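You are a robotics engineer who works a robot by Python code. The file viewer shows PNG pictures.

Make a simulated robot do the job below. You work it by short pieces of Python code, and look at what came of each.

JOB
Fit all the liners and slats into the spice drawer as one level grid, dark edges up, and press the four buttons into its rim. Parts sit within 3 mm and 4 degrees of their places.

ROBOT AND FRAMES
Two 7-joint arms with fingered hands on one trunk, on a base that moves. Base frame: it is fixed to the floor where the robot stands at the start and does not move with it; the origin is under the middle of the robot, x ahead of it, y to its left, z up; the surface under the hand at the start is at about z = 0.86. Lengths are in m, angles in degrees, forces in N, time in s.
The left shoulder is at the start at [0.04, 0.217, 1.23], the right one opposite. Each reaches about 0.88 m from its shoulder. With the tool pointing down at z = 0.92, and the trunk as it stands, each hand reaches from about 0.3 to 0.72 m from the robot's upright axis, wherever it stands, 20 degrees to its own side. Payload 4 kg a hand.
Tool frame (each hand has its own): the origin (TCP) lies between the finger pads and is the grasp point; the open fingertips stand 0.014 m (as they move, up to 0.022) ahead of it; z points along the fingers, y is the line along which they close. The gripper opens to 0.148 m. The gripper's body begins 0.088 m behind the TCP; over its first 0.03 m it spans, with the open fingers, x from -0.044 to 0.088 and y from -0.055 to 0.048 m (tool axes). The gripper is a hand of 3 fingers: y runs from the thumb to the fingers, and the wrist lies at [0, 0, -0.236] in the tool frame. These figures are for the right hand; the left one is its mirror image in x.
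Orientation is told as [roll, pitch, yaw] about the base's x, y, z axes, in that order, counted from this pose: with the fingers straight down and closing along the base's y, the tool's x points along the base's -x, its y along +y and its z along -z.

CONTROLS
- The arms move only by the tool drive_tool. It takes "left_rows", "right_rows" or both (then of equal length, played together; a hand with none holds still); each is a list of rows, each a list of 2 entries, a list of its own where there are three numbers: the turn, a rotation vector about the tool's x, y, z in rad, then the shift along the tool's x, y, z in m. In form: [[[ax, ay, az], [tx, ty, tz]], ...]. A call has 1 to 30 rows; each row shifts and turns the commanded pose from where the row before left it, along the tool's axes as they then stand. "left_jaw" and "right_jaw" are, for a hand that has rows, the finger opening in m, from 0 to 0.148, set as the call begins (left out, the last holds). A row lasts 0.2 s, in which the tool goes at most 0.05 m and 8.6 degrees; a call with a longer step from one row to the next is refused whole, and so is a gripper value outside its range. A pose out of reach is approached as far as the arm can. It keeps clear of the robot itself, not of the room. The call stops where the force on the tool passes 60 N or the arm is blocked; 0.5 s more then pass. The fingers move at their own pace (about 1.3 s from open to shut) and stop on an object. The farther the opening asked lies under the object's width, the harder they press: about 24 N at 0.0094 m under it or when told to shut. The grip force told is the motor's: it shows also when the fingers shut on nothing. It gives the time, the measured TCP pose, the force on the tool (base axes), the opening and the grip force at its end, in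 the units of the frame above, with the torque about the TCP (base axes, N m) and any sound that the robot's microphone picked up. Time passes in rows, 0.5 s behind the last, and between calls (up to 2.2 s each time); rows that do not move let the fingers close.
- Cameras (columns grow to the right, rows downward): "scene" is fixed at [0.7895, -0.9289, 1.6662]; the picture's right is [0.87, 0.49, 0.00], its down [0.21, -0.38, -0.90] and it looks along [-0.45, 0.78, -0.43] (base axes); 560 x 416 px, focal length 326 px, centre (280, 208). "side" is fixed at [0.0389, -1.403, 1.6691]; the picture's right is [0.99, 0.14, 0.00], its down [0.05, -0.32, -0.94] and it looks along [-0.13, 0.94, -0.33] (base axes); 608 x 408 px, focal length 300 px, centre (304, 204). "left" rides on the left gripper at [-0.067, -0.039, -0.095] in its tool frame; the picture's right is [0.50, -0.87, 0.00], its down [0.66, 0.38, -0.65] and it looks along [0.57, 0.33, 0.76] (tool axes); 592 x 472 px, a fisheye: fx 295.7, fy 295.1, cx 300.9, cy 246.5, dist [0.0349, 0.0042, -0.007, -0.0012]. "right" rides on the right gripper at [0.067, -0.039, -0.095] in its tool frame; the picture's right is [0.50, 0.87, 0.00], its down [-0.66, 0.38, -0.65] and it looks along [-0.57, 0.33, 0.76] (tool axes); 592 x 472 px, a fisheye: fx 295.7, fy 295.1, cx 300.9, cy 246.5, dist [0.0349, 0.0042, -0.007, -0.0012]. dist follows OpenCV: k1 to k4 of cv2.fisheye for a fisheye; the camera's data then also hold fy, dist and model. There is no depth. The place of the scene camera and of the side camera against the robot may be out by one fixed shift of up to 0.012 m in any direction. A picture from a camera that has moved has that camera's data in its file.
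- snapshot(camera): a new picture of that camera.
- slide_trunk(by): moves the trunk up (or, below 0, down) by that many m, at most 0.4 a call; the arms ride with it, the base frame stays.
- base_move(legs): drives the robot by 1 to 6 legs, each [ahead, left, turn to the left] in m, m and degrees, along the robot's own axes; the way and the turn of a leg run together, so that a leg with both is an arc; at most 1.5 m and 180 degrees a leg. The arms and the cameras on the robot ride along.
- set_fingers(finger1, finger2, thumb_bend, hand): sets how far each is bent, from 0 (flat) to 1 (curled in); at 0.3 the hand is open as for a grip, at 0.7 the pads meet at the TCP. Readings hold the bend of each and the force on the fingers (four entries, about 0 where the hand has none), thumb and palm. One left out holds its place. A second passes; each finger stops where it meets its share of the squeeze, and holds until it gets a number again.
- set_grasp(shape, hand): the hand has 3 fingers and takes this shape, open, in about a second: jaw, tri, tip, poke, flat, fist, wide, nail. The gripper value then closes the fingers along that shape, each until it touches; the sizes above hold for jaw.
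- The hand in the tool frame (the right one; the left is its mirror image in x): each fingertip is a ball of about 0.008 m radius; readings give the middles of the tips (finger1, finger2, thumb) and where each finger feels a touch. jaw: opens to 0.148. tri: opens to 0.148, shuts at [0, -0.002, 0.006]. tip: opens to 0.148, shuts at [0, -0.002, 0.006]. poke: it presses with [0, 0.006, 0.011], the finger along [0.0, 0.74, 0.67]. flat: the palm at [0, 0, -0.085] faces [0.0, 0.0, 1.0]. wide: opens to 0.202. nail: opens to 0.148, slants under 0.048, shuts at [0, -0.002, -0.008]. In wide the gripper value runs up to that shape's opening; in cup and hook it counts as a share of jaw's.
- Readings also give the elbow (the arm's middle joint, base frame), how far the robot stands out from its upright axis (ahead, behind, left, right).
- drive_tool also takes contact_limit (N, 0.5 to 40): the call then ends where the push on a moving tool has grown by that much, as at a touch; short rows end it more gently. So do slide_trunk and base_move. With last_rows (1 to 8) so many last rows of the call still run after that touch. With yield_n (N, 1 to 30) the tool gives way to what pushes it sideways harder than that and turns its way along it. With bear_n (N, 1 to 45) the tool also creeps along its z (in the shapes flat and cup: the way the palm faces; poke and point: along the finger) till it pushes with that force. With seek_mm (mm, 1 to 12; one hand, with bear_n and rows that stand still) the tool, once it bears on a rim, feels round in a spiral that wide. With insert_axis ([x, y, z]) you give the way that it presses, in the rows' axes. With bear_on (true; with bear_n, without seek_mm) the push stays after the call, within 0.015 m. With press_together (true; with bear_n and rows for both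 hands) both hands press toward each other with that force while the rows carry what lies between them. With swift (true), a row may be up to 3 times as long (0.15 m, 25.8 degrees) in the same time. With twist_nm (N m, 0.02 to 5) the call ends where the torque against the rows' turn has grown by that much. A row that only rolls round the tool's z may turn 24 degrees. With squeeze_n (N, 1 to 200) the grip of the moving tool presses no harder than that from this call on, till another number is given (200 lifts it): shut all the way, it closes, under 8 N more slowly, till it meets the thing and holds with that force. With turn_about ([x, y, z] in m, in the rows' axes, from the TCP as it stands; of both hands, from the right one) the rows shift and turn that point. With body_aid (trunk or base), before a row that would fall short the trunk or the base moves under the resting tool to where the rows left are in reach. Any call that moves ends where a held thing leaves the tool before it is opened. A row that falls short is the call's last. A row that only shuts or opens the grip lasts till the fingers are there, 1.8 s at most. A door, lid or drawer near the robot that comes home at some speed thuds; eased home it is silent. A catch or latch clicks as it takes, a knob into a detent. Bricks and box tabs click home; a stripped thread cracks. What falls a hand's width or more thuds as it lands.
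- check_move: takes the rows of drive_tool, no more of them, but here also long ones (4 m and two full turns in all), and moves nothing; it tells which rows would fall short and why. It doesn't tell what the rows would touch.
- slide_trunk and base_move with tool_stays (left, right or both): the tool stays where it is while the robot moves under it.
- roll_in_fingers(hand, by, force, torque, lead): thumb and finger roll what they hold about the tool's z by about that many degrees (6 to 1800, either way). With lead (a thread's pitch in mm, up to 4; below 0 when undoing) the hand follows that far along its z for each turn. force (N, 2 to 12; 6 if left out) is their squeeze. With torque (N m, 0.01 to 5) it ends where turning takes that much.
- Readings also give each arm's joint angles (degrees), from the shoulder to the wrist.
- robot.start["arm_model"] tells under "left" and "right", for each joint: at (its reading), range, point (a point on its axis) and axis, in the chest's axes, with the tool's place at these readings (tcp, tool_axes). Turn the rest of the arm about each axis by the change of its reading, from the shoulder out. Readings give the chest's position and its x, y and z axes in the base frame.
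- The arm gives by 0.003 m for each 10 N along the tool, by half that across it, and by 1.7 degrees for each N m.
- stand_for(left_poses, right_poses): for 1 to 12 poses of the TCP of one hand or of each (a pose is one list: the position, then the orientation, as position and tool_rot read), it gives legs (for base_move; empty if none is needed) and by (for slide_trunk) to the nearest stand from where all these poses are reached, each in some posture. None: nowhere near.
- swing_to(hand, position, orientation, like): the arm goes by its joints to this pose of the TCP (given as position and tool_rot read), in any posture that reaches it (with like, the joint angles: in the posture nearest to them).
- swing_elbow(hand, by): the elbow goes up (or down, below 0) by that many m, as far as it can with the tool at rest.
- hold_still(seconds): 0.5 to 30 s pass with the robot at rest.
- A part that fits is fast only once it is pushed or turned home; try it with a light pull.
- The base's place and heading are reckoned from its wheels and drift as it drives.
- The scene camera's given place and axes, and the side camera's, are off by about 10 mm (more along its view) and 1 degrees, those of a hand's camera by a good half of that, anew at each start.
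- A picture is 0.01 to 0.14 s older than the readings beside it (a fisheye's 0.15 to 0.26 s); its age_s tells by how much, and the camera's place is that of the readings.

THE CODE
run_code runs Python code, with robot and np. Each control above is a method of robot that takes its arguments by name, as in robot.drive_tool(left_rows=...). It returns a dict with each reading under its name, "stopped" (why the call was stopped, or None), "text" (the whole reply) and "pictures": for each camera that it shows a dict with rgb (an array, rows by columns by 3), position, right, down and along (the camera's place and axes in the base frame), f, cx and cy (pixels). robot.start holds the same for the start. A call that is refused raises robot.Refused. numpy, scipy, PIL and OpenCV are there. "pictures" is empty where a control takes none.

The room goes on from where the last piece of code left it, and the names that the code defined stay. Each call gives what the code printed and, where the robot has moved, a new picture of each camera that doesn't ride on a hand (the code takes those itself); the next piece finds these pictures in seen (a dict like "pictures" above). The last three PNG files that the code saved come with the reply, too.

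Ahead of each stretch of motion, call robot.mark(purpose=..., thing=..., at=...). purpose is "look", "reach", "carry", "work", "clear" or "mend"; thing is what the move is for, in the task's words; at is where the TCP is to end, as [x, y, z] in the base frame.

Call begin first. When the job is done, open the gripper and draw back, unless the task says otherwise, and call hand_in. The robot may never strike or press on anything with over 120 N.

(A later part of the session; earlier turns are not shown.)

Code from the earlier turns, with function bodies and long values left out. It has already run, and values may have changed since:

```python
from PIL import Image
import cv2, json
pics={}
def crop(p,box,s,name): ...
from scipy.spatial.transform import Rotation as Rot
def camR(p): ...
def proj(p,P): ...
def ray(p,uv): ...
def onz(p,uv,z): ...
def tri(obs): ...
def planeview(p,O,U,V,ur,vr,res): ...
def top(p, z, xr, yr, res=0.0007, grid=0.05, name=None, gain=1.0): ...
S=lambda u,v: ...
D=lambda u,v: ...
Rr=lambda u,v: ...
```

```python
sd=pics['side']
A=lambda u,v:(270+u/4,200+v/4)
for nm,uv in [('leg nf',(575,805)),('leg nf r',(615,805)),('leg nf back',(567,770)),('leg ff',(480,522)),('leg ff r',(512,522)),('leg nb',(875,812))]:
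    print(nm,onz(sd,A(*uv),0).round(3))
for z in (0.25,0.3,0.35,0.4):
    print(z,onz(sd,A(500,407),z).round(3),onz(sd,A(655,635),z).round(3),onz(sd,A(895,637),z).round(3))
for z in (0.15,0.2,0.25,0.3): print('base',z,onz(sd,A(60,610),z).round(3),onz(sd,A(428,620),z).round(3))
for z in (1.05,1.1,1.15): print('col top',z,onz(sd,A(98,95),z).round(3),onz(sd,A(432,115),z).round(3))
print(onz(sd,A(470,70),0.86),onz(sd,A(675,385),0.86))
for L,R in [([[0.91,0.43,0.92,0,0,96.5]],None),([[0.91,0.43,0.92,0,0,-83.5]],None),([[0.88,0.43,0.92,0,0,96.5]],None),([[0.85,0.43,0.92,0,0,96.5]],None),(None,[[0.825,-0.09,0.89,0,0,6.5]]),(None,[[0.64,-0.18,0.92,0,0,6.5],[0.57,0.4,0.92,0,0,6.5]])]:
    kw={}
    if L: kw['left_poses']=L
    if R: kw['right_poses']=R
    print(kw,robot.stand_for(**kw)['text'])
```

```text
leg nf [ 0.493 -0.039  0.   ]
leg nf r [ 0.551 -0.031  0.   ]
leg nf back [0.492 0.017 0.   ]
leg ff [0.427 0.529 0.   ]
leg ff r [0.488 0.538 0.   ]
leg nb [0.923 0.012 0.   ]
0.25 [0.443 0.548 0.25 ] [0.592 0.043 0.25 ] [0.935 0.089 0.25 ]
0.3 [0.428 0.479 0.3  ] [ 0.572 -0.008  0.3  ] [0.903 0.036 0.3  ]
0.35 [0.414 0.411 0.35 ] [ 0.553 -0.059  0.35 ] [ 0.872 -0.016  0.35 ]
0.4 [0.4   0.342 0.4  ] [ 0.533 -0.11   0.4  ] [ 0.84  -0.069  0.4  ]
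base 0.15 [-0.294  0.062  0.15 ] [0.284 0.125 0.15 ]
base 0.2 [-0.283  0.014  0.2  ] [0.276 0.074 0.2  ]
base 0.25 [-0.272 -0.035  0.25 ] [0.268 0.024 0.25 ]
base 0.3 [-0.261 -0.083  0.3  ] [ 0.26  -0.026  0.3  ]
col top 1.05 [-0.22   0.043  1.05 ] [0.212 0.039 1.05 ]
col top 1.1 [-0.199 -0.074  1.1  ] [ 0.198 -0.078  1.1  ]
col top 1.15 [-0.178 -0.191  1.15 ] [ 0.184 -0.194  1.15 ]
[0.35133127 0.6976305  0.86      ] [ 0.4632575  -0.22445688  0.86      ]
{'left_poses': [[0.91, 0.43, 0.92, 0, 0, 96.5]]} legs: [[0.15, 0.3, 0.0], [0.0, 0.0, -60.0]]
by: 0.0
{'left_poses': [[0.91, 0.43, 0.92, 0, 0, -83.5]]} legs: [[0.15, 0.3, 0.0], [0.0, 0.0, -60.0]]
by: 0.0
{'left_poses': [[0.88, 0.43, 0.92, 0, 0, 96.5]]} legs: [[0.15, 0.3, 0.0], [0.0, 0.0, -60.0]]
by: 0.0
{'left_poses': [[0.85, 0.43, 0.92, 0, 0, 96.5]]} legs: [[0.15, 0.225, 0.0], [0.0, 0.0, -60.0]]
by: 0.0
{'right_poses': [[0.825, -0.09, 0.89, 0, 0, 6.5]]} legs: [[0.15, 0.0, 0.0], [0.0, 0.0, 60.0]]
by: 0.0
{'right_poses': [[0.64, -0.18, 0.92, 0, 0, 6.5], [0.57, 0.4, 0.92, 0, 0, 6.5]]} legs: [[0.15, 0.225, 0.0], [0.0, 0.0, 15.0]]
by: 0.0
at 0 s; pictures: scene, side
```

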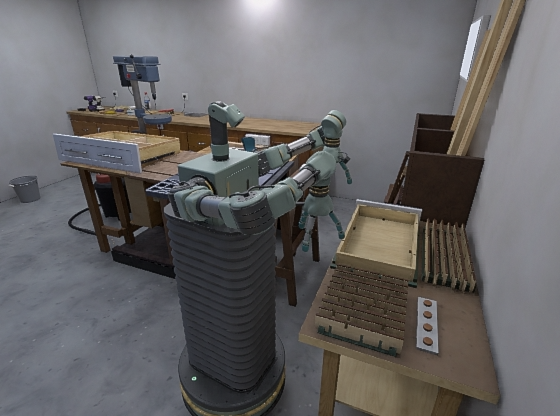

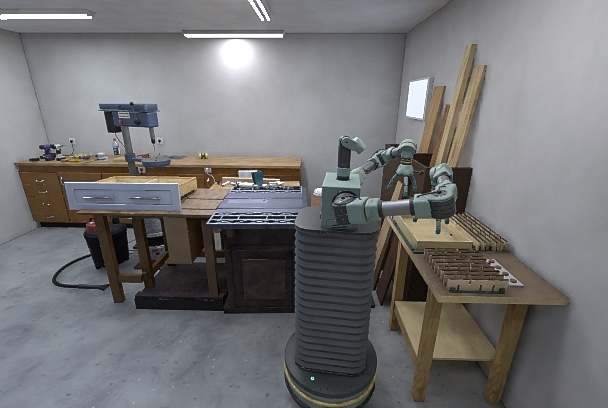

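```python
TH=np.radians(6.9)
def b2w(u,v,z=None):
    x=u*np.cos(TH)-v*np.sin(TH); y=u*np.sin(TH)+v*np.cos(TH)
    return np.array([x,y]) if z is None else np.array([x,y,z])
def w2b(P):
    P=np.asarray(P,float); Q=P.copy()
    Q[...,0]=P[...,0]*np.cos(TH)+P[...,1]*np.sin(TH); Q[...,1]=-P[...,0]*np.sin(TH)+P[...,1]*np.cos(TH); return Q
np.set_printoptions(precision=4,suppress=True,linewidth=160)
print('wall side',w2b(onz(sd,A(832,655),0)),w2b(onz(sd,A(935,825),0)))
print('wall right',w2b(onz(pics['right'],(50,115),0)),w2b(onz(pics['right'],(140,138),0)))
print('table back',w2b(onz(pics['right'],(134,316),0.86)),w2b(onz(pics['right'],(265,351),0.86)),w2b(onz(sd,A(1192,398),0.86)),w2b(onz(pics['scene'],(150+1222/3.5,230+578/3.5),0.86)),w2b(onz(pics['scene'],(150+1148/3.5,230+232/3.5),0.86)))
print('table front',w2b(onz(pics['right'],(162.5,56),0.86)),w2b(onz(sd,A(675,385),0.86)),w2b(onz(pics['scene'],(150+522/3.5,230+362/3.5),0.86)))
sc=pics['scene']
for uv in [(693,468),(733,478),(778,485),(825,492),(872,505),(922,515)]: print(w2b(onz(sc,S(*uv),0.925)))
for uv in [(690,195),(722,198),(758,202),(792,212),(830,212),(863,220)]: print(w2b(onz(sc,S(*uv),0.925)))
crop(pics['scene'],(400,130,540,330),6,'a.png')
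crop(pics['side'],(440,130,608,330),6,'b.png')
```

```text
wall side [1.0002 0.1783 0.    ] [ 0.9936 -0.1173  0.    ]
wall right [ 1.0254 -1.2207  0.    ] [ 1.017  -0.6712  0.    ]
table back [ 1.0128 -0.3016  0.86  ] [1.0097 0.0322 0.86  ] [ 0.9782 -0.2889  0.86  ] [ 0.9841 -0.2875  0.86  ] [0.9782 0.121  0.86  ]
table front [ 0.4416 -0.2911  0.86  ] [ 0.4329 -0.2785  0.86  ] [ 0.4351 -0.2949  0.86  ]
[0.7997 0.0988 0.925 ]
[0.8268 0.0973 0.925 ]
[0.8569 0.101  0.925 ]
[0.888  0.1052 0.925 ]
[0.9181 0.1018 0.925 ]
[0.9499 0.1031 0.925 ]
[0.7936 0.5673 0.925 ]
[0.8224 0.5725 0.925 ]
[0.8546 0.577  0.925 ]
[0.8842 0.5672 0.925 ]
[0.9178 0.5813 0.925 ]
[0.9458 0.5756 0.925 ]
at 0 s; pictures: a.png, b.png
```

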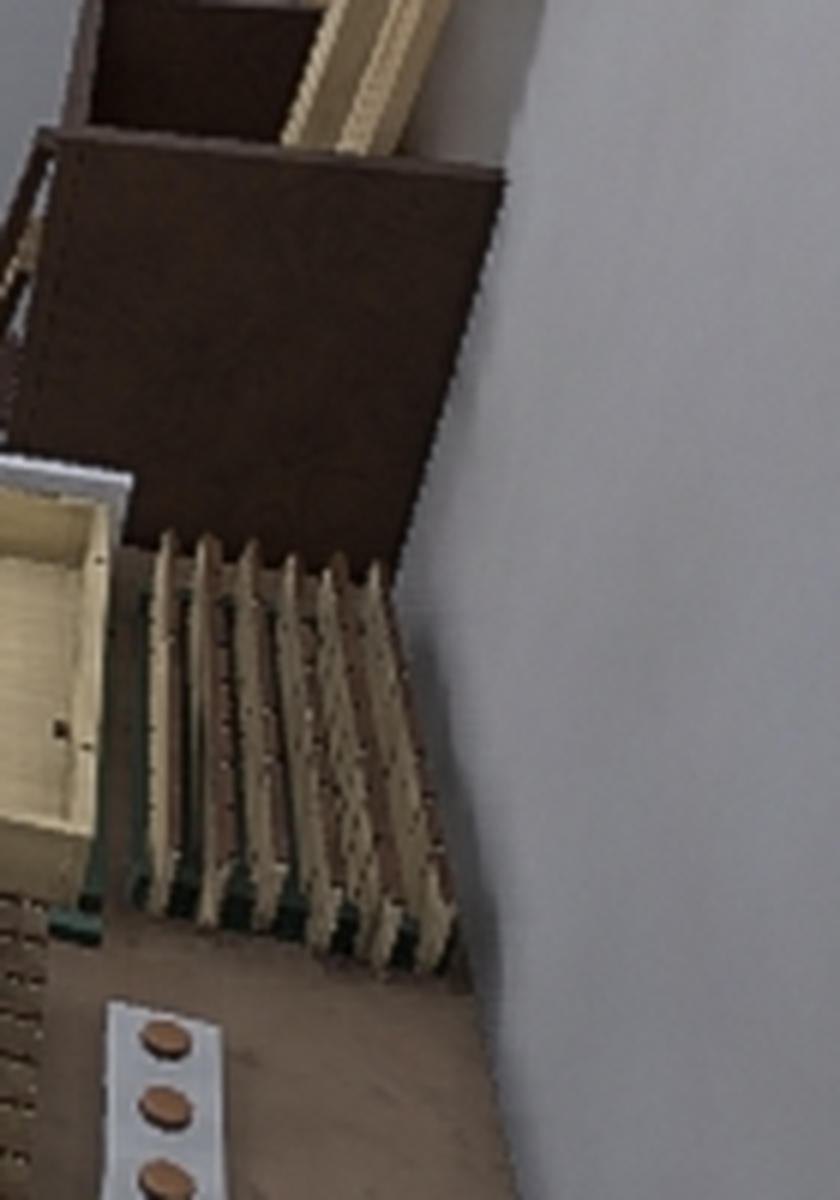

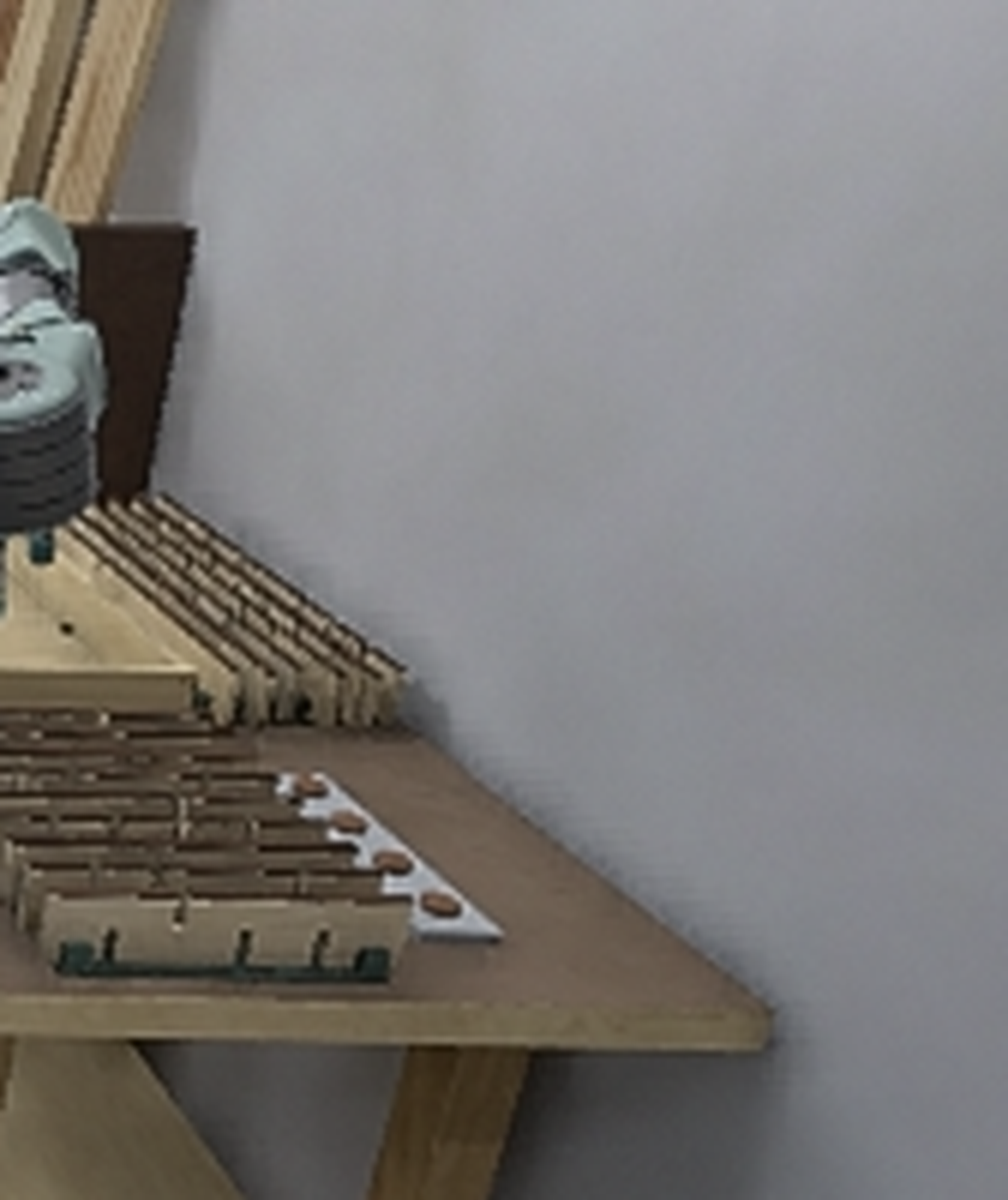

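```python
AM=robot.start['arm_model']
R0=np.diag([-1.,1,-1])
def rpy2R(r): return Rot.from_euler('xyz',r,degrees=True).as_matrix()@R0
def R2rpy(R): return Rot.from_matrix(R@R0.T).as_euler('xyz',degrees=True)
def rod(a,t):
    K=np.array([[0,-a[2],a[1]],[a[2],0,-a[0]],[-a[1],a[0],0]]); return np.eye(3)+np.sin(t)*K+(1-np.cos(t))*K@K
ARM={}
for h in AM:
    m=AM[h]; ax=np.array(m['axis']); ax/=np.linalg.norm(ax,axis=1)[:,None]
    ARM[h]=dict(at=np.array(m['at']),ax=ax,pt=np.array(m['point']),tcp=np.array(m['tcp']),Rt=np.array(m['tool_axes']).T,rng=np.array(m['range']))
def fk(h,q,full=False):
    m=ARM[h]; R=np.eye(3); t=np.zeros(3); axs=[];pts=[]
    for i in range(7):
        axs.append(R@m['ax'][i]); pts.append(R@m['pt'][i]+t)
        Ri=rod(m['ax'][i],np.radians(q[i]-m['at'][i])); ti=m['pt'][i]-Ri@m['pt'][i]
        t=R@ti+t; R=R@Ri
    p=R@m['tcp']+t; Rr_=R@m['Rt']
    return (p,Rr_,np.array(axs),np.array(pts)) if full else (p,Rr_)
def ik(h,p,R,q0,it=60,marg=3):
    q=np.array(q0,float); rng=ARM[h]['rng']
    for k in range(it):
        pp,RR,axs,pts=fk(h,q,True)
        e=np.r_[p-pp,0.3*Rot.from_matrix(R@RR.T).as_rotvec()]
        if np.linalg.norm(e)<2e-4: break
        J=np.vstack([np.cross(axs,pp-pts).T,0.3*axs.T])
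        free=np.ones(7,bool)
        for _ in range(2):
            Jf=J*free; dq=Jf.T@np.linalg.solve(Jf@Jf.T+2e-4*np.eye(6),e)
            hit=((q<=rng[:,0]+marg+1e-6)&(dq<0))|((q>=rng[:,1]-marg-1e-6)&(dq>0))
            if not hit.any(): break
            free&=~hit
        dq=np.degrees(dq); dq*=min(1,20/max(np.abs(dq).max(),1e-9))
        q=np.clip(q+dq,rng[:,0]+marg,rng[:,1]-marg)
    return q,np.linalg.norm(e),pts[3]
for h in ARM:
    print(h,fk(h,np.zeros(7),True))
def chest_of(u,v,hd,z):
    c=b2w(u,v,z); Rc=Rot.from_euler('z',TH+np.radians(hd)).as_matrix(); return c,Rc
def test(h,st,P,yaw,q0=None):
    c,Rc=chest_of(*st); p=Rc.T@(b2w(*P)-c); R=Rc.T@rpy2R([0,0,np.degrees(TH)+yaw])
    best=None
    for d7 in (0,-120,120,240):
        q=ARM[h]['at'].copy(); q[6]=np.clip(q[6]+d7*(1 if h=='left' else -1),-165,165)
        r=ik(h,p,R,q)
        if best is None or r[1]<best[1]: best=r
        if r[1]<5e-4: break
    return best
T={'far6':((0.948,0.34,0.915),90),'far1':((0.797,0.34,0.915),90),'far6up':((0.93,0.34,1.03),90),'linNear':((0.47,0.34,0.915),90),'linNearUp':((0.47,0.34,1.03),90),'linL':((0.61,0.57,0.915),0),'linR':((0.61,0.11,0.915),0),'near1':((0.61,-0.25,0.915),0),'near9':((0.61,0.04,0.915),0),'btn1':((0.81,-0.19,0.885),0),'btn4':((0.81,-0.02,0.885),0),'holeNR':((0.455,0.2,0.94),0),'holeNL':((0.455,0.48,0.94),0),'holeFL':((0.75,0.48,0.94),0)}
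for st in [(0.18,0.05,-45,1.23),(0.18,0.05,-45,1.3),(0.19,0.1,-30,1.23),(0.19,0.1,-30,1.18),(0.19,0.2,0,1.2)]:
    print(st)
    for k,(P,yw) in T.items():
        rl=test('left',st,P,yw); rr=test('right',st,P,yw)
        print('  %-10s L %.3f %s   R %.3f %s'%(k,rl[1],np.round(rl[0]).astype(int),rr[1],np.round(rr[0]).astype(int)))
```

```text
[ 0.0009,  0.0042, -1.    ]]), array([[ 0.    , -1.    , -0.001 ],
       [-1.    ,  0.    , -0.0043],
       [ 0.0042,  0.001 , -1.    ],
       [-0.0001, -1.    , -0.0009],
       [ 0.0042,  0.0009, -1.    ],
       [ 0.002 , -0.8655, -0.5009],
       [ 0.0042,  0.0009, -1.    ]]), array([[ 0.0348, -0.1477,  0.0008],
       [ 0.0349, -0.2178,  0.0007],
       [ 0.0353, -0.2178, -0.1089],
       [ 0.0664, -0.2175, -0.3644],
       [ 0.0368, -0.2174, -0.4534],
       [ 0.0376, -0.2172, -0.6423],
       [ 0.0378, -0.2172, -0.6973]]))
(0.18, 0.05, -45, 1.23)
  far6       L 0.000 [  91   78 -116   45  -97   87  -16]   R 0.497 [  74  -20 -104   69 -113   60   61]
  far1       L 0.000 [ 102  106 -113   97 -123   95    9]   R 0.385 [  59  -20  -89   79 -136   84   50]
  far6up     L 0.000 [ 114   85 -111   56 -128  115  -22]   R 0.474 [  95  -20 -104   72  -97   51   65]
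  linNear    L 0.056 [  73  144 -118  141 -122   65   23]   R 0.235 [  25  -20  -92  108 -161  120   33]
  linNearUp  L 0.065 [ 108   44   77  141   44   97 -169]   R 0.273 [ 109  -20  -83  111 -104   68   85]
  linL       L 0.000 [  95  143 -104   97 -124   96 -118]   R 0.424 [  14  -20  -89   87 -161   76  115]
  linR       L 0.007 [  80   82 -100  141 -134   94  -13]   R 0.154 [  63  -20  -83   83 -148  113  126]
  near1      L 0.000 [  74   23  -80   89 -142  114  -18]   R 0.000 [  84   -5  -97   64 -122   98   85]
  near9      L 0.000 [  64   69  -79  138 -140  107  -11]   R 0.086 [  77  -20  -93   80 -130  100  124]
  btn1       L 0.000 [  74   30  -79   58 -135  103  -51]   R 0.121 [  76  -20  -86   36 -131   87   80]
  btn4       L 0.000 [  70   58  -81   88 -130   99  -45]   R 0.192 [  79  -20 -101   53 -116   79  111]
  holeNR     L 0.135 [ 119  116 -134  141 -131  109  -51]   R 0.135 [  41  -20  -84  112 -161  139  113]
  holeNL     L 0.000 [  34  143 -126  133  -98   11  -71]   R 0.326 [  19  -20  -91   97 -161   96  119]
  holeFL     L 0.000 [ 112  123 -104   91 -140  116 -115]   R 0.440 [  57  -20 -102   93 -136   60  155]
(0.18, 0.05, -45, 1.3)
  far6       L 0.000 [  76   72 -117   36  -79   76  -19]   R 0.504 [  52  -20  -89   66 -142   83   48]
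  far1       L 0.000 [  95  101 -123   92 -113   73   17]   R 0.403 [  46  -20  -89   74 -148   91   44]
  far6up     L 0.000 [ 103   84 -115   56 -112   98  -14]   R 0.476 [  81  -20 -103   76 -110   55   62]
  linNear    L 0.029 [  82  137 -138  141 -146   62   42]   R 0.214 [  31  -20  -94   93 -161  101   31]
  linNearUp  L 0.065 [  50  144 -107  141 -101   45   21]   R 0.247 [  44  -20  -97  113 -161  104   51]
  linL       L 0.000 [ 101  142 -115   93 -125   87 -116]   R 0.415 [  20  -20 -107   86 -161   63  139]
  linR       L 0.000 [  53   79  -86  137 -145   88   -8]   R 0.122 [  55  -20  -89   81 -154  109  117]
  near1      L 0.000 [  67   22  -81   85 -145  107  -18]   R 0.000 [  77   -7  -99   59 -125   92   85]
  near9      L 0.000 [  55   66  -82  132 -147   98   -8]   R 0.089 [  65  -20  -95   75 -141  101  120]
  btn1       L 0.000 [  68   26  -78   49 -135   95  -51]   R 0.130 [  66  -20  -76   37 -147   84   78]
  btn4       L 0.000 [  62   55  -80   83 -130   90  -43]   R 0.195 [  63  -20  -86   48 -142   88  102]
  holeNR     L 0.105 [  88   95 -144  141 -143   63   -9]   R 0.116 [  50  -20  -97  106 -161  112  132]
  holeNL     L 0.000 [  59  144 -133  129 -121   32  -65]   R 0.308 [  15  -20  -95   89 -161   90  118]
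  holeFL     L 0.000 [ 112  122 -117   87 -130   97 -106]   R 0.442 [  31  -20 -101   90 -161   68  144]
(0.19, 0.1, -30, 1.23)
  far6       L 0.000 [  76   52  -78   37 -128  102  -17]   R 0.379 [  80  -20 -102   51 -113   69   50]
  far1       L 0.000 [  67   78  -78   95 -125   97   18]   R 0.298 [  80  -20 -101   62 -114   75   58]
  far6up     L 0.000 [  89   58  -80   51 -137  120  -19]   R 0.364 [  94  -20 -101   52 -102   68   52]
  linNear    L 0.085 [ 109  111 -132  141 -132   97   33]   R 0.169 [  52  -20  -89  101 -153  117   60]
  linNearUp  L 0.096 [ 138  112 -113  141 -138  157    2]   R 0.172 [ 102  -20  -89  104 -106   78   84]
  linL       L 0.000 [ 102  123 -109  111 -131  101 -102]   R 0.367 [  60  -20 -102   91 -133   69  167]
  linR       L 0.000 [  69   52  -81  130 -142  113  -20]   R 0.003 [  76  -20  -90   76 -140  111  120]
  near1      L 0.000 [  77   -7  -83   57 -140  109  -32]   R 0.000 [  84   21  -96   83 -124   98   92]
  near9      L 0.000 [  71   40  -82  122 -142  115  -18]   R 0.000 [  82  -11  -96   83 -129  102  122]
  btn1       L 0.026 [  80   -3  -92   25 -121   95  -61]   R 0.055 [  80  -10  -92   29 -122   92   73]
  btn4       L 0.000 [  75   27  -81   66 -136  104  -54]   R 0.068 [  76  -20  -82   33 -137   94   87]
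  holeNR     L 0.102 [  96   51 -120  141 -119   84    3]   R 0.056 [  63  -20  -86  108 -155  131  141]
  holeNL     L 0.025 [ 100  144 -105  141 -135  110  -97]   R 0.283 [  70  -20  -99  114 -147   77 -169]
  holeFL     L 0.000 [  98   97 -107   97 -122   97  -89]   R 0.352 [  95  -20 -113   89 -118   32 -169]
(0.19, 0.1, -30, 1.18)
  far6       L 0.000 [  82   54  -79   40 -132  109  -19]   R 0.353 [  87  -20 -104   55 -105   63   49]
  far1       L 0.000 [  74   79  -77   97 -127  107   14]   R 0.280 [  88  -20 -102   66 -106   71   58]
  far6up     L 0.000 [  96   57  -82   48 -142  128  -25]   R 0.315 [  94  -20  -89   58 -110   73   41]
  linNear    L 0.096 [ 122  114 -122  141 -131  122   19]   R 0.161 [  71  -20  -90  105 -135  101   68]
  linNearUp  L 0.085 [  92    5   63  141   11  130 -169]   R 0.218 [136 -20 -97  99 -72  48  89]
  linL       L 0.000 [ 105  124 -101  112 -136  117 -110]   R 0.370 [  76  -20 -101   91 -118   63  169]
  linR       L 0.000 [  75   52  -78  132 -136  118  -21]   R 0.003 [  84  -20  -90   78 -131  110  122]
  near1      L 0.000 [  83   -6  -83   59 -138  114  -33]   R 0.000 [  89   22  -95   84 -122  103   91]
  near9      L 0.000 [  77   40  -80  124 -138  120  -18]   R 0.000 [  87  -11  -93   84 -126  106  121]
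  btn1       L 0.020 [  86   -3  -96   25 -116   99  -62]   R 0.051 [  85  -11  -94   27 -119   97   69]
  btn4       L 0.000 [  80   28  -82   69 -135  109  -55]   R 0.064 [  85  -20  -97   34 -116   92   89]
  holeNR     L 0.109 [ 110   51 -119  141 -104   87   -2]   R 0.059 [  97  -20  -96  109 -111   88  167]
  holeNL     L 0.029 [ 106  143  -92  141 -137  133 -110]   R 0.275 [  68  -20  -88  113 -142   92  169]
  holeFL     L 0.000 [ 104   98 -103   98 -128  112  -96]   R 0.349 [  79  -20  -89   75 -122   77  156]
(0.19, 0.2, 0, 1.2)
  far6       L 0.075 [  87   -4 -108    5  -99   96  -21]   R 0.144 [  92  -13 -115   25  -83   82   15]
  far1       L 0.000 [  77   19  -73   64 -147  118    2]   R 0.029 [  85  -20  -90   26 -125  100   16]
  far6up     L 0.059 [  96   -3  -96    8 -118  110  -25]   R 0.132 [  96  -12  -92   26 -117  102   10]
  linNear    L 0.017 [  89   36 -103  141 -129   98   76]   R 0.000 [  89  -12  -99  107 -124   99   88]
  linNearUp  L 0.015 [ 103   37  -88  141 -108  106   70]   R 0.000 [ 101  -11  -87  106 -113  107   83]
  linL       L 0.000 [  79   67  -86  111 -128  104  -79]   R 0.132 [  80  -20  -89   66 -128   93  154]
  linR       L 0.000 [  80    0  -87   92 -137  113  -36]   R 0.000 [  83   28  -90  114 -132  108  141]
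  near1      L 0.237 [  76  -20  -80   61 -138   94  -17]   R 0.000 [  87   74  -96  103 -123   99   89]
  near9      L 0.000 [  81  -11  -88   78 -136  112  -38]   R 0.000 [  83   39  -90  117 -131  107  134]
  btn1       L 0.198 [  85  -20 -105   46 -106   69  -38]   R 0.000 [  84   36  -95   47 -117   97   71]
  btn4       L 0.083 [  83  -20  -95   32 -118   88  -60]   R 0.000 [  83   26  -93   59 -122   99   94]
  holeNR     L 0.000 [  80    9  -86  134 -138  122   -8]   R 0.000 [  76    9  -83  134 -143  128  168]
  holeNL     L 0.034 [  99   68 -108  141 -121   98  -48]   R 0.064 [  92  -20  -97   92 -114   88  169]
  holeFL     L 0.000 [  85   41  -86   81 -129  109  -85]   R 0.096 [  82  -20  -78   46 -138  101  127]
at 0 s; pictures: none, as the robot has not moved
```

```python
def Rb(yaw,lean=0,leanv=0):
    # tool orientation: yaw relative to the bench, lean>0 tips the wrist toward the robot (-u)
    Rz=Rot.from_euler('z',TH).as_matrix()
    return Rz@Rot.from_euler('y',-lean,degrees=True).as_matrix()@Rot.from_euler('x',leanv,degrees=True).as_matrix()@rpy2R([0,0,yaw])
def pose6(P,yaw,lean=0): return [float(a) for a in list(b2w(*P))+list(R2rpy(Rb(yaw,lean)))]
PP=[pose6((0.948,0.34,0.915),90,12),pose6((0.917,0.34,0.915),90,4),pose6((0.475,0.34,0.92),90),pose6((0.52,0.34,1.0),90),pose6((0.61,0.57,0.92),0),pose6((0.61,0.11,0.92),0),pose6((0.61,0.11,1.0),0),pose6((0.61,-0.25,0.915),0),pose6((0.61,0.04,1.0),0)]
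print(robot.stand_for(left_poses=PP)['text'])
print(robot.stand_for(left_poses=PP[2:])['text'])
print(robot.stand_for(left_poses=PP[:2]+PP[3:])['text'])
print(robot.stand_for(left_poses=PP+[pose6((0.81,-0.19,0.885),0)])['text'])
def test2(h,st,P,R,q0):
    c,Rc=chest_of(*st); return ik(h,Rc.T@(b2w(*P)-c),Rc.T@R,q0)
T2={'far6':((0.948,0.34,0.915),90,8),'far5':((0.917,0.34,0.915),90,0),'linNear':((0.475,0.34,0.92),90,0),'La_up':((0.52,0.34,1.0),90,0),'linL':((0.61,0.57,0.92),0,0),'linR':((0.61,0.11,0.92),0,0),'linRup':((0.61,0.12,1.0),0,0),'near1':((0.61,-0.25,0.915),0,0),'near9up':((0.61,0.04,1.0),0,0),'btn1':((0.81,-0.19,0.885),0,0)}
for st in [(0.185,-0.05,-30,1.23),(0.185,0.0,-30,1.23),(0.185,0.0,-25,1.23),(0.18,-0.05,-40,1.23),(0.175,0.0,-35,1.25)]:
    print(st)
    for k,(P,yw,ln) in T2.items():
        rl=test2('left',st,P,Rb(yw,ln),np.array([85,70,-90,100,-125,100,-10.]))
        print('  %-10s L %.3f %s'%(k,rl[1],np.round(rl[0]).astype(int)))
```

```text
legs: [[0.15, 0.075, 0.0], [0.0, 0.0, -60.0]]
by: -0.2
legs: [[0.15, 0.0, 0.0], [0.0, 0.0, -30.0]]
by: 0.0
legs: [[0.15, 0.15, 0.0], [0.0, 0.0, -60.0]]
by: -0.2
legs: [[0.15, 0.075, 0.0], [0.0, 0.0, -60.0]]
by: -0.2
(0.185, -0.05, -30, 1.23)
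  far6       L 0.000 [  77   63  -88   29 -110   86  -29]
  far5       L 0.000 [  79   62  -91   28 -112   96  -34]
  linNear    L 0.004 [  74  134 -107  141 -127   75   18]
  La_up      L 0.000 [  84  132  -87  138 -121  103    5]
  linL       L 0.000 [  78  118 -104   78 -102   80 -126]
  linR       L 0.000 [  80   80  -98  138 -133   96  -30]
  linRup     L 0.000 [  93   84  -92  140 -125  110  -39]
  near1      L 0.000 [  83   19  -95   97 -128  100  -12]
  near9up    L 0.000 [  92   68  -91  138 -124  109  -25]
  btn1       L 0.000 [  82   23  -96   61 -120   93  -50]
(0.185, 0.0, -30, 1.23)
  far6       L 0.000 [  77   64  -87   42 -114   86  -17]
  far5       L 0.000 [  79   63  -90   41 -115   96  -21]
  linNear    L 0.034 [  79  127 -109  141 -126   80   21]
  La_up      L 0.018 [  89  125  -88  141 -122  109   11]
  linL       L 0.000 [  77  120 -102   91 -106   80 -114]
  linR       L 0.000 [  81   71  -97  137 -134   98  -22]
  linRup     L 0.000 [  92   74  -92  139 -124  109  -29]
  near1      L 0.000 [  83   11  -95   86 -127  100  -15]
  near9up    L 0.000 [  91   58  -91  134 -124  109  -19]
  btn1       L 0.000 [  82   14  -96   47 -118   94  -55]
(0.185, 0.0, -25, 1.23)
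  far6       L 0.000 [  79   54  -86   34 -115   88  -21]
  far5       L 0.000 [  80   53  -90   32 -116   97  -26]
  linNear    L 0.032 [  81  119 -107  141 -128   84   24]
  La_up      L 0.014 [  90  116  -89  141 -123  111   15]
  linL       L 0.000 [  78  113 -100   91 -109   82 -113]
  linR       L 0.000 [  82   64  -97  133 -133   98  -24]
  linRup     L 0.000 [  92   66  -92  136 -124  109  -30]
  near1      L 0.000 [  84    5  -96   81 -126  100  -19]
  near9up    L 0.000 [  91   52  -91  130 -124  109  -21]
  btn1       L 0.000 [  81    3  -97   33 -117   94  -63]
(0.18, -0.05, -40, 1.23)
  far6       L 0.000 [  75   79  -93   39 -101   82  -25]
  far5       L 0.000 [  76   79  -94   38 -105   92  -30]
  linNear    L 0.000 [  61  144 -114  140 -122   53   24]
  La_up      L 0.021 [ 114  144  -87  136 -161  159  -38]
  linL       L 0.000 [  79  130 -109   74  -97   78 -132]
  linR       L 0.006 [  80   95 -101  141 -132   91  -30]
  linRup     L 0.013 [  97  100  -95  141 -124  113  -45]
  near1      L 0.000 [  82   32  -94  106 -130  101   -6]
  near9up    L 0.010 [  96   82  -95  141 -123  109  -26]
  btn1       L 0.000 [  81   40  -96   73 -121   92  -43]
(0.175, 0.0, -35, 1.25)
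  far6       L 0.000 [  74   69  -88   41 -108   82  -17]
  far5       L 0.000 [  75   68  -91   40 -110   92  -22]
  linNear    L 0.023 [  73  131 -114  141 -129   69   28]
  La_up      L 0.013 [  84  132  -93  141 -122   99   14]
  linL       L 0.000 [  78  124 -108   87 -101   73 -115]
  linR       L 0.000 [  77   77  -98  137 -136   93  -21]
  linRup     L 0.000 [  89   81  -93  141 -127  106  -29]
  near1      L 0.000 [  81   18  -96   89 -128   98  -13]
  near9up    L 0.000 [  89   65  -92  136 -127  107  -18]
  btn1       L 0.000 [  80   21  -96   50 -118   91  -52]
at 0 s; pictures: scene, side
```

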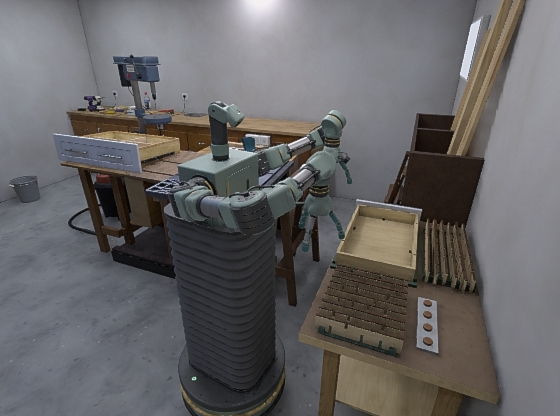

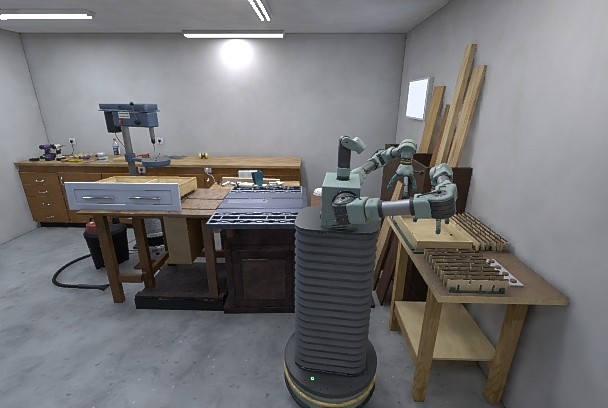

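```python
a=top(pics['scene'],0.25,(-0.35,0.6),(-0.4,0.4),0.0015,gain=1.8)
b=top(pics['left'],0.25,(-0.35,0.6),(-0.4,0.4),0.0015,gain=1.8)
Image.fromarray(np.hstack([a,b])).save('a.png')
a=top(pics['scene'],1.12,(-0.35,0.35),(-0.35,0.35),0.0012,gain=1.8)
b=top(pics['side'],1.12,(-0.35,0.35),(-0.35,0.35),0.0012,gain=1.8)
Image.fromarray(np.hstack([a,b])).save('b.png')
a=top(pics['right'],0.25,(-0.05,0.8),(-0.4,0.6),0.0012,gain=1.8,name='c.png')
```

```text
at 0 s; pictures: a.png, b.png, c.png
```

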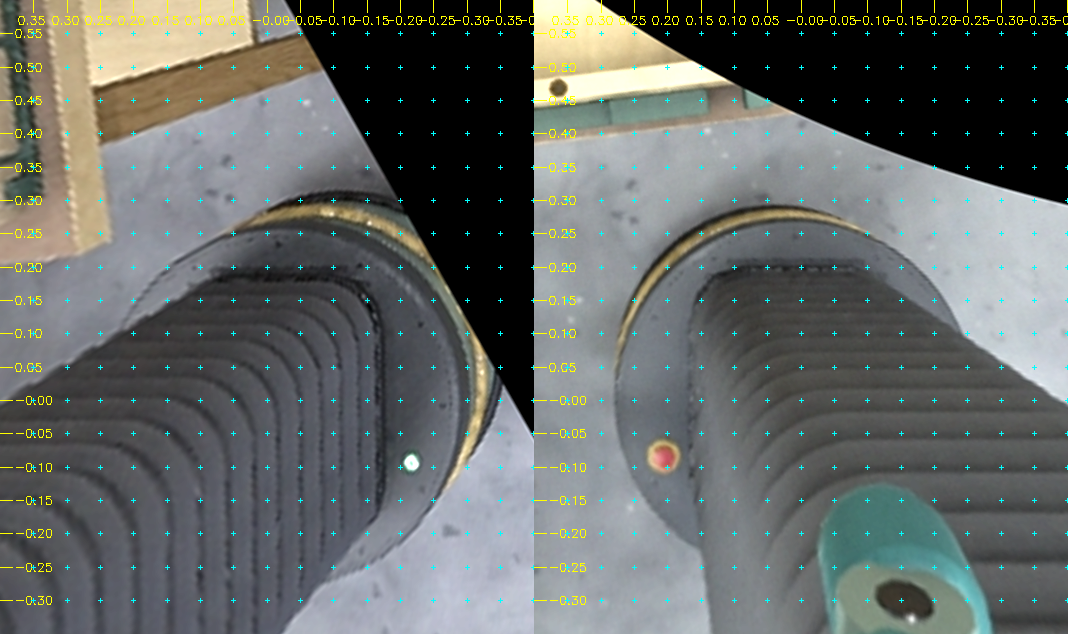

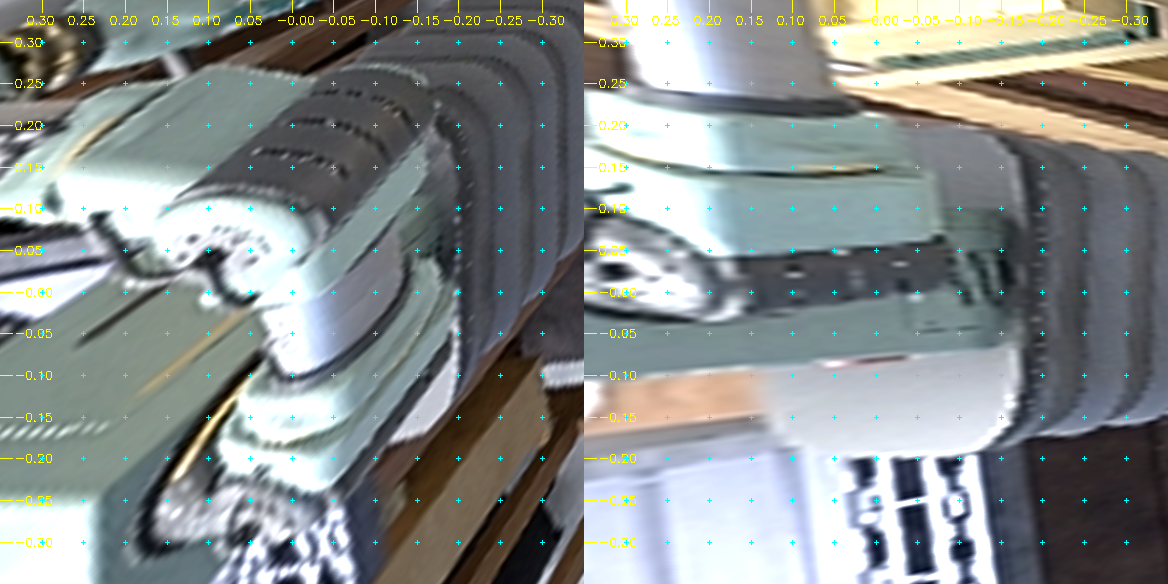

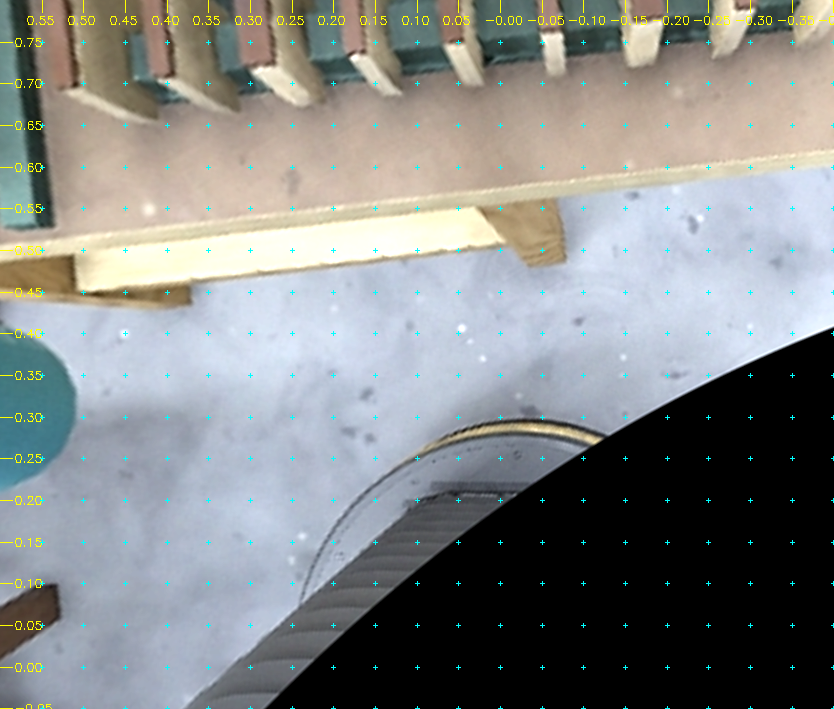

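```python
LOG=[]   # all hand pictures with the readings beside them
def snap(cam='left',tag=''):
    r=robot.snapshot(camera=cam); p=dict(r['pictures'][cam]); p['tag']=tag; p['cam']=cam
    for k in r:
        if k not in('pictures','text'): p['r_'+k]=r[k]
    LOG.append(p); return p
r=robot.snapshot(camera='left'); print(r.keys()); print(r['text'])
robot.mark(purpose='reach',thing='liners and slats on the bench',at=[0.62,0.087,1.19])
r=robot.base_move(legs=[[0.1775,0.0266,-25.0]])
print(r['text'])
pl=snap('left','stand'); pr=snap('right','stand')
crop(pl,(0,0,592,472),2,'a.png'); crop(pr,(0,0,592,472),2,'b.png')
```

```text
dict_keys(['stopped', 'text', 'taken', 'pictures'])
taken
time_s: 2.6
left_position: [0.6159, 0.0924, 1.1915]
left_tool_rot: [-0.2, 0.0, -24.4]
left_force: [-0.1, 0.1, 0.6]
left_torque: [-0.03, 0.0, 0.01]
left_grip_width: 0.1479
left_gripper_force: 0.3
left_shape: jaw
left_bend: [0.3, 0.3, 0.3]
left_finger forces: [0.0, 0.0, 0.1, 0.0, 0.1, 0.0]
left_fingertips: [[-0.0715, 0.041, 0.0061], [0.0707, 0.0408, 0.0063], [0.0001, -0.0811, 0.0057]]
left_joint angles: [113.3, 57.3, -78.0, 121.1, -116.1, 140.6, -74.3]
left_elbow: [0.6058, 0.3491, 1.3229]
right_position: [0.5561, -0.2508, 1.1304]
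right_tool_rot: [0.0, 0.0, -24.6]
right_force: [0.0, 0.0, 0.8]
right_torque: [0.01, 0.0, 0.0]
right_grip_width: 0.1479
right_gripper_force: 0.1
right_shape: jaw
right_bend: [0.3, 0.3, 0.3]
right_finger forces: [0.1, 0.0, 0.1, 0.1, 0.0, 0.0]
right_fingertips: [[0.0704, 0.0405, 0.0059], [-0.0713, 0.041, 0.0061], [0.0004, -0.0822, 0.0058]]
right_joint angles: [103.8, 22.4, -82.7, 102.9, -117.3, 123.0, 130.0]
right_elbow: [0.3825, -0.4657, 1.3155]
trunk travel left (down, up): [-0.4, 0.106]
robot x, y, heading: [0.1758, -0.0106, -24.5]
stands out: [0.529, 0.276, 0.579, 0.387]
chest position: [0.1798, -0.0106, 1.2281]
chest axes: [[0.91, -0.4146, -0.0034], [0.4146, 0.91, -0.0012], [0.0036, -0.0003, 1.0]]
at 3 s; pictures: scene, side, a.png, b.png
```

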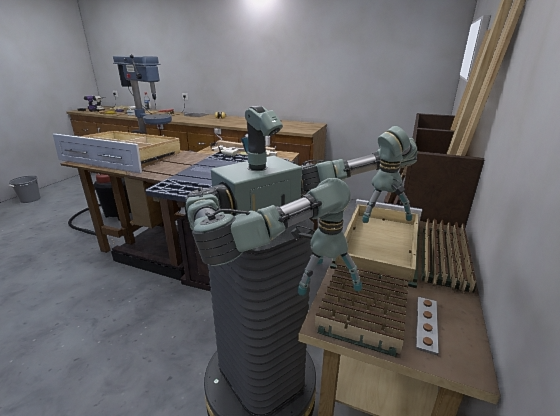

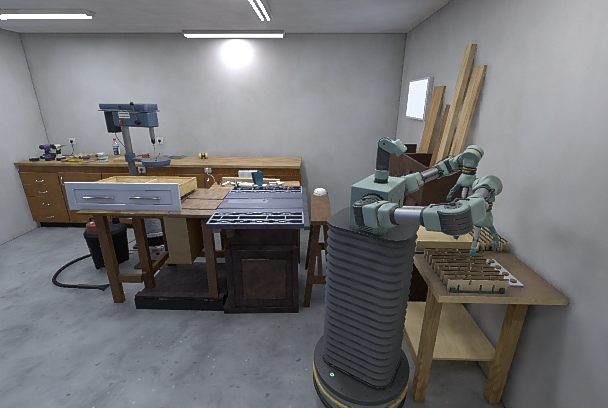

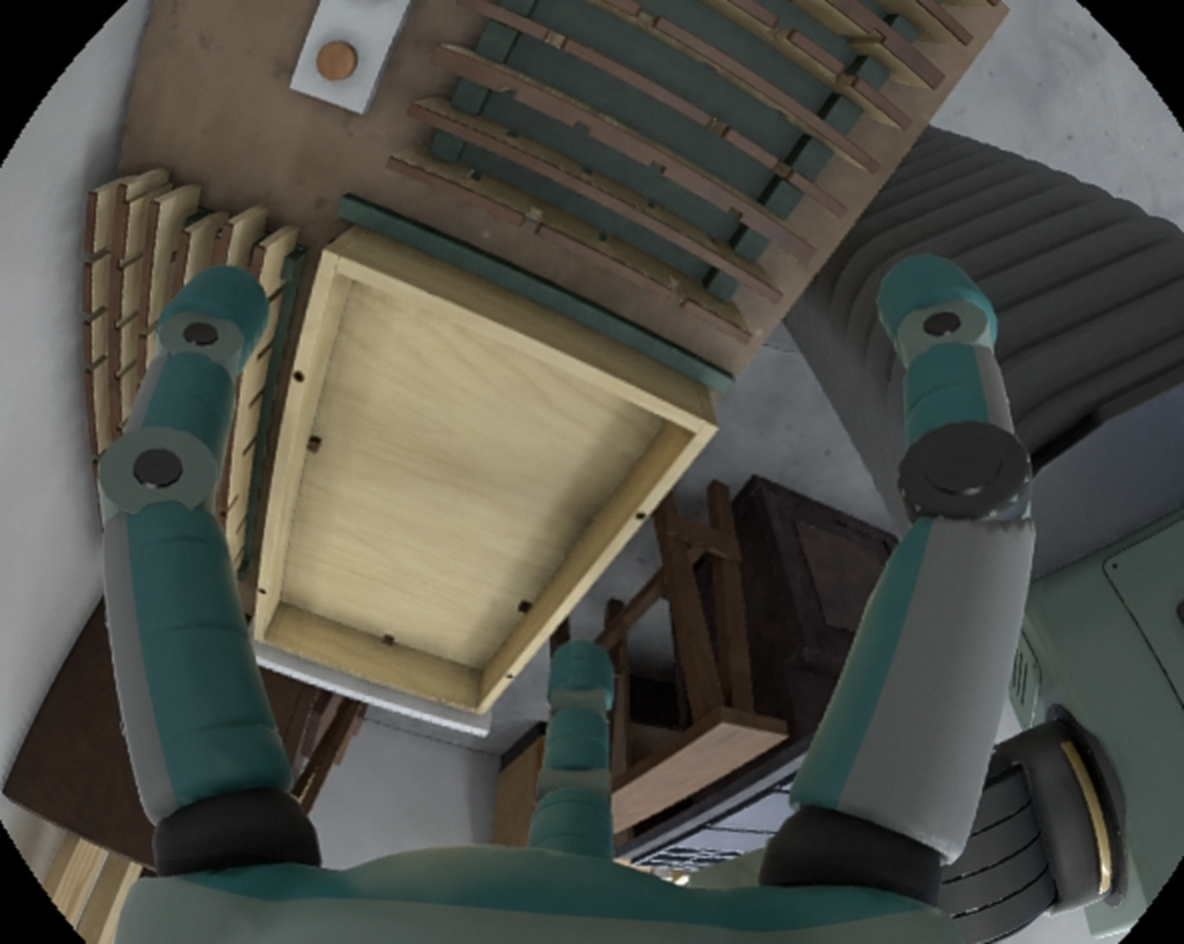

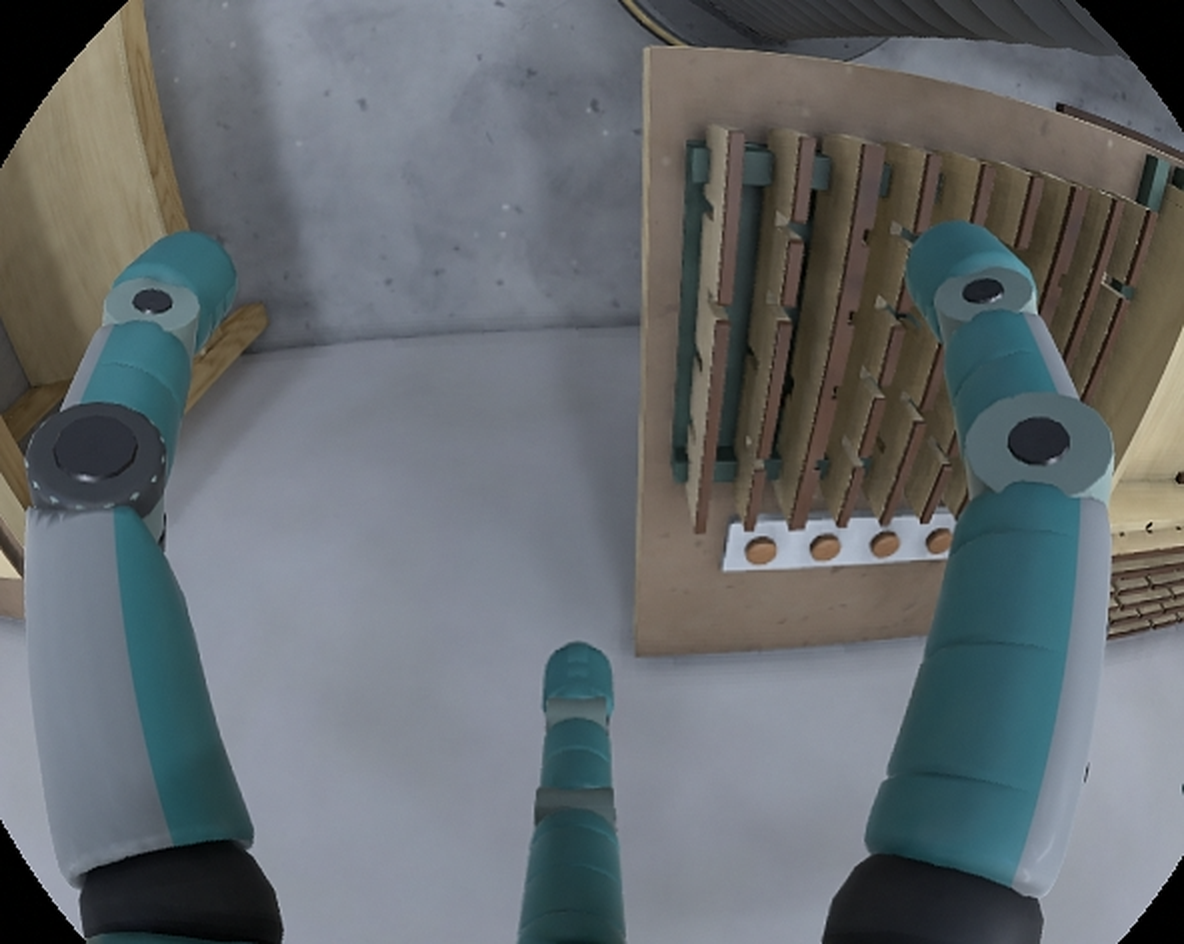

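```python
ST=r   # last readings
CMD={h:(np.array(r[h+'_position']),rpy2R(r[h+'_tool_rot'])) for h in('left','right')}
def meas(h='left',rr=None):
    rr=rr or ST; return np.array(rr[h+'_position']),rpy2R(rr[h+'_tool_rot'])
Rz=lambda a:Rot.from_euler('z',a,degrees=True).as_matrix()
def btop(p,z,ur,vr,res=0.0005,grid=0.05,name=None,gain=1.0,marks=True):
    U=b2w(0,1,0);V=b2w(1,0,0)
    im=planeview(p,[0,0,z],U,V,(vr[1],vr[0]),(ur[1],ur[0]),res)
    im=np.ascontiguousarray(np.clip(im*gain,0,255).astype(np.uint8))
    if grid:
        for x in np.arange(np.ceil(ur[0]/grid)*grid,ur[1],grid):
            v=int(round((ur[1]-x)/res)); cv2.line(im,(0,v),(12,v),(255,255,0),1); cv2.putText(im,'%.3g'%round(x,4),(14,v+4),0,0.4,(255,255,0),1)
            if marks:
              for y in np.arange(np.ceil(vr[0]/grid)*grid,vr[1],grid):
                u=int(round((vr[1]-y)/res)); cv2.drawMarker(im,(u,v),(0,255,255),cv2.MARKER_CROSS,5,1)
        for y in np.arange(np.ceil(vr[0]/grid)*grid,vr[1],grid):
            u=int(round((vr[1]-y)/res)); cv2.line(im,(u,0),(u,12),(255,255,0),1); cv2.putText(im,'%.3g'%round(y,4),(u-16,24),0,0.4,(255,255,0),1)
    if name: Image.fromarray(im).save(name)
    return im
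def avg(cam='left',n=4,tag=''):
    ps=[robot.snapshot(camera=cam)['pictures'][cam] for i in range(n)]
    p=dict(ps[-1]); p['rgb']=np.round(np.mean([q['rgb'].astype(float) for q in ps[1:]],0)).astype(np.uint8); p['cam']=cam; p['tag']=tag
    p['tips']=ST[cam+'_fingertips']; p['q']=ST[cam+'_joint angles']; p['tcp']=meas(cam)
    LOG.append(p); return p
a=robot.snapshot(camera='left')['pictures']['left']; b=robot.snapshot(camera='left')['pictures']['left']
print('noise',np.std(a['rgb'].astype(float)-b['rgb']),a['position'],b['position'],pl['position'],repr(a['along']),a['along'].tolist())
btop(pl,0.93,(0.4,1.0),(-0.15,0.65),0.0006,name='a.png',gain=1.3)
btop(pr,0.922,(0.42,0.9),(-0.32,0.12),0.0004,name='b.png',gain=1.3);
```

```text
noise 4.435006639877859 [0.6615 0.0288 1.2841] [0.6615 0.0288 1.2841] [0.6615 0.0288 1.2841] array([-0.3823,  0.5313, -0.756 ]) [-0.3823, 0.5313, -0.756]
at 3 s; pictures: a.png, b.png
```

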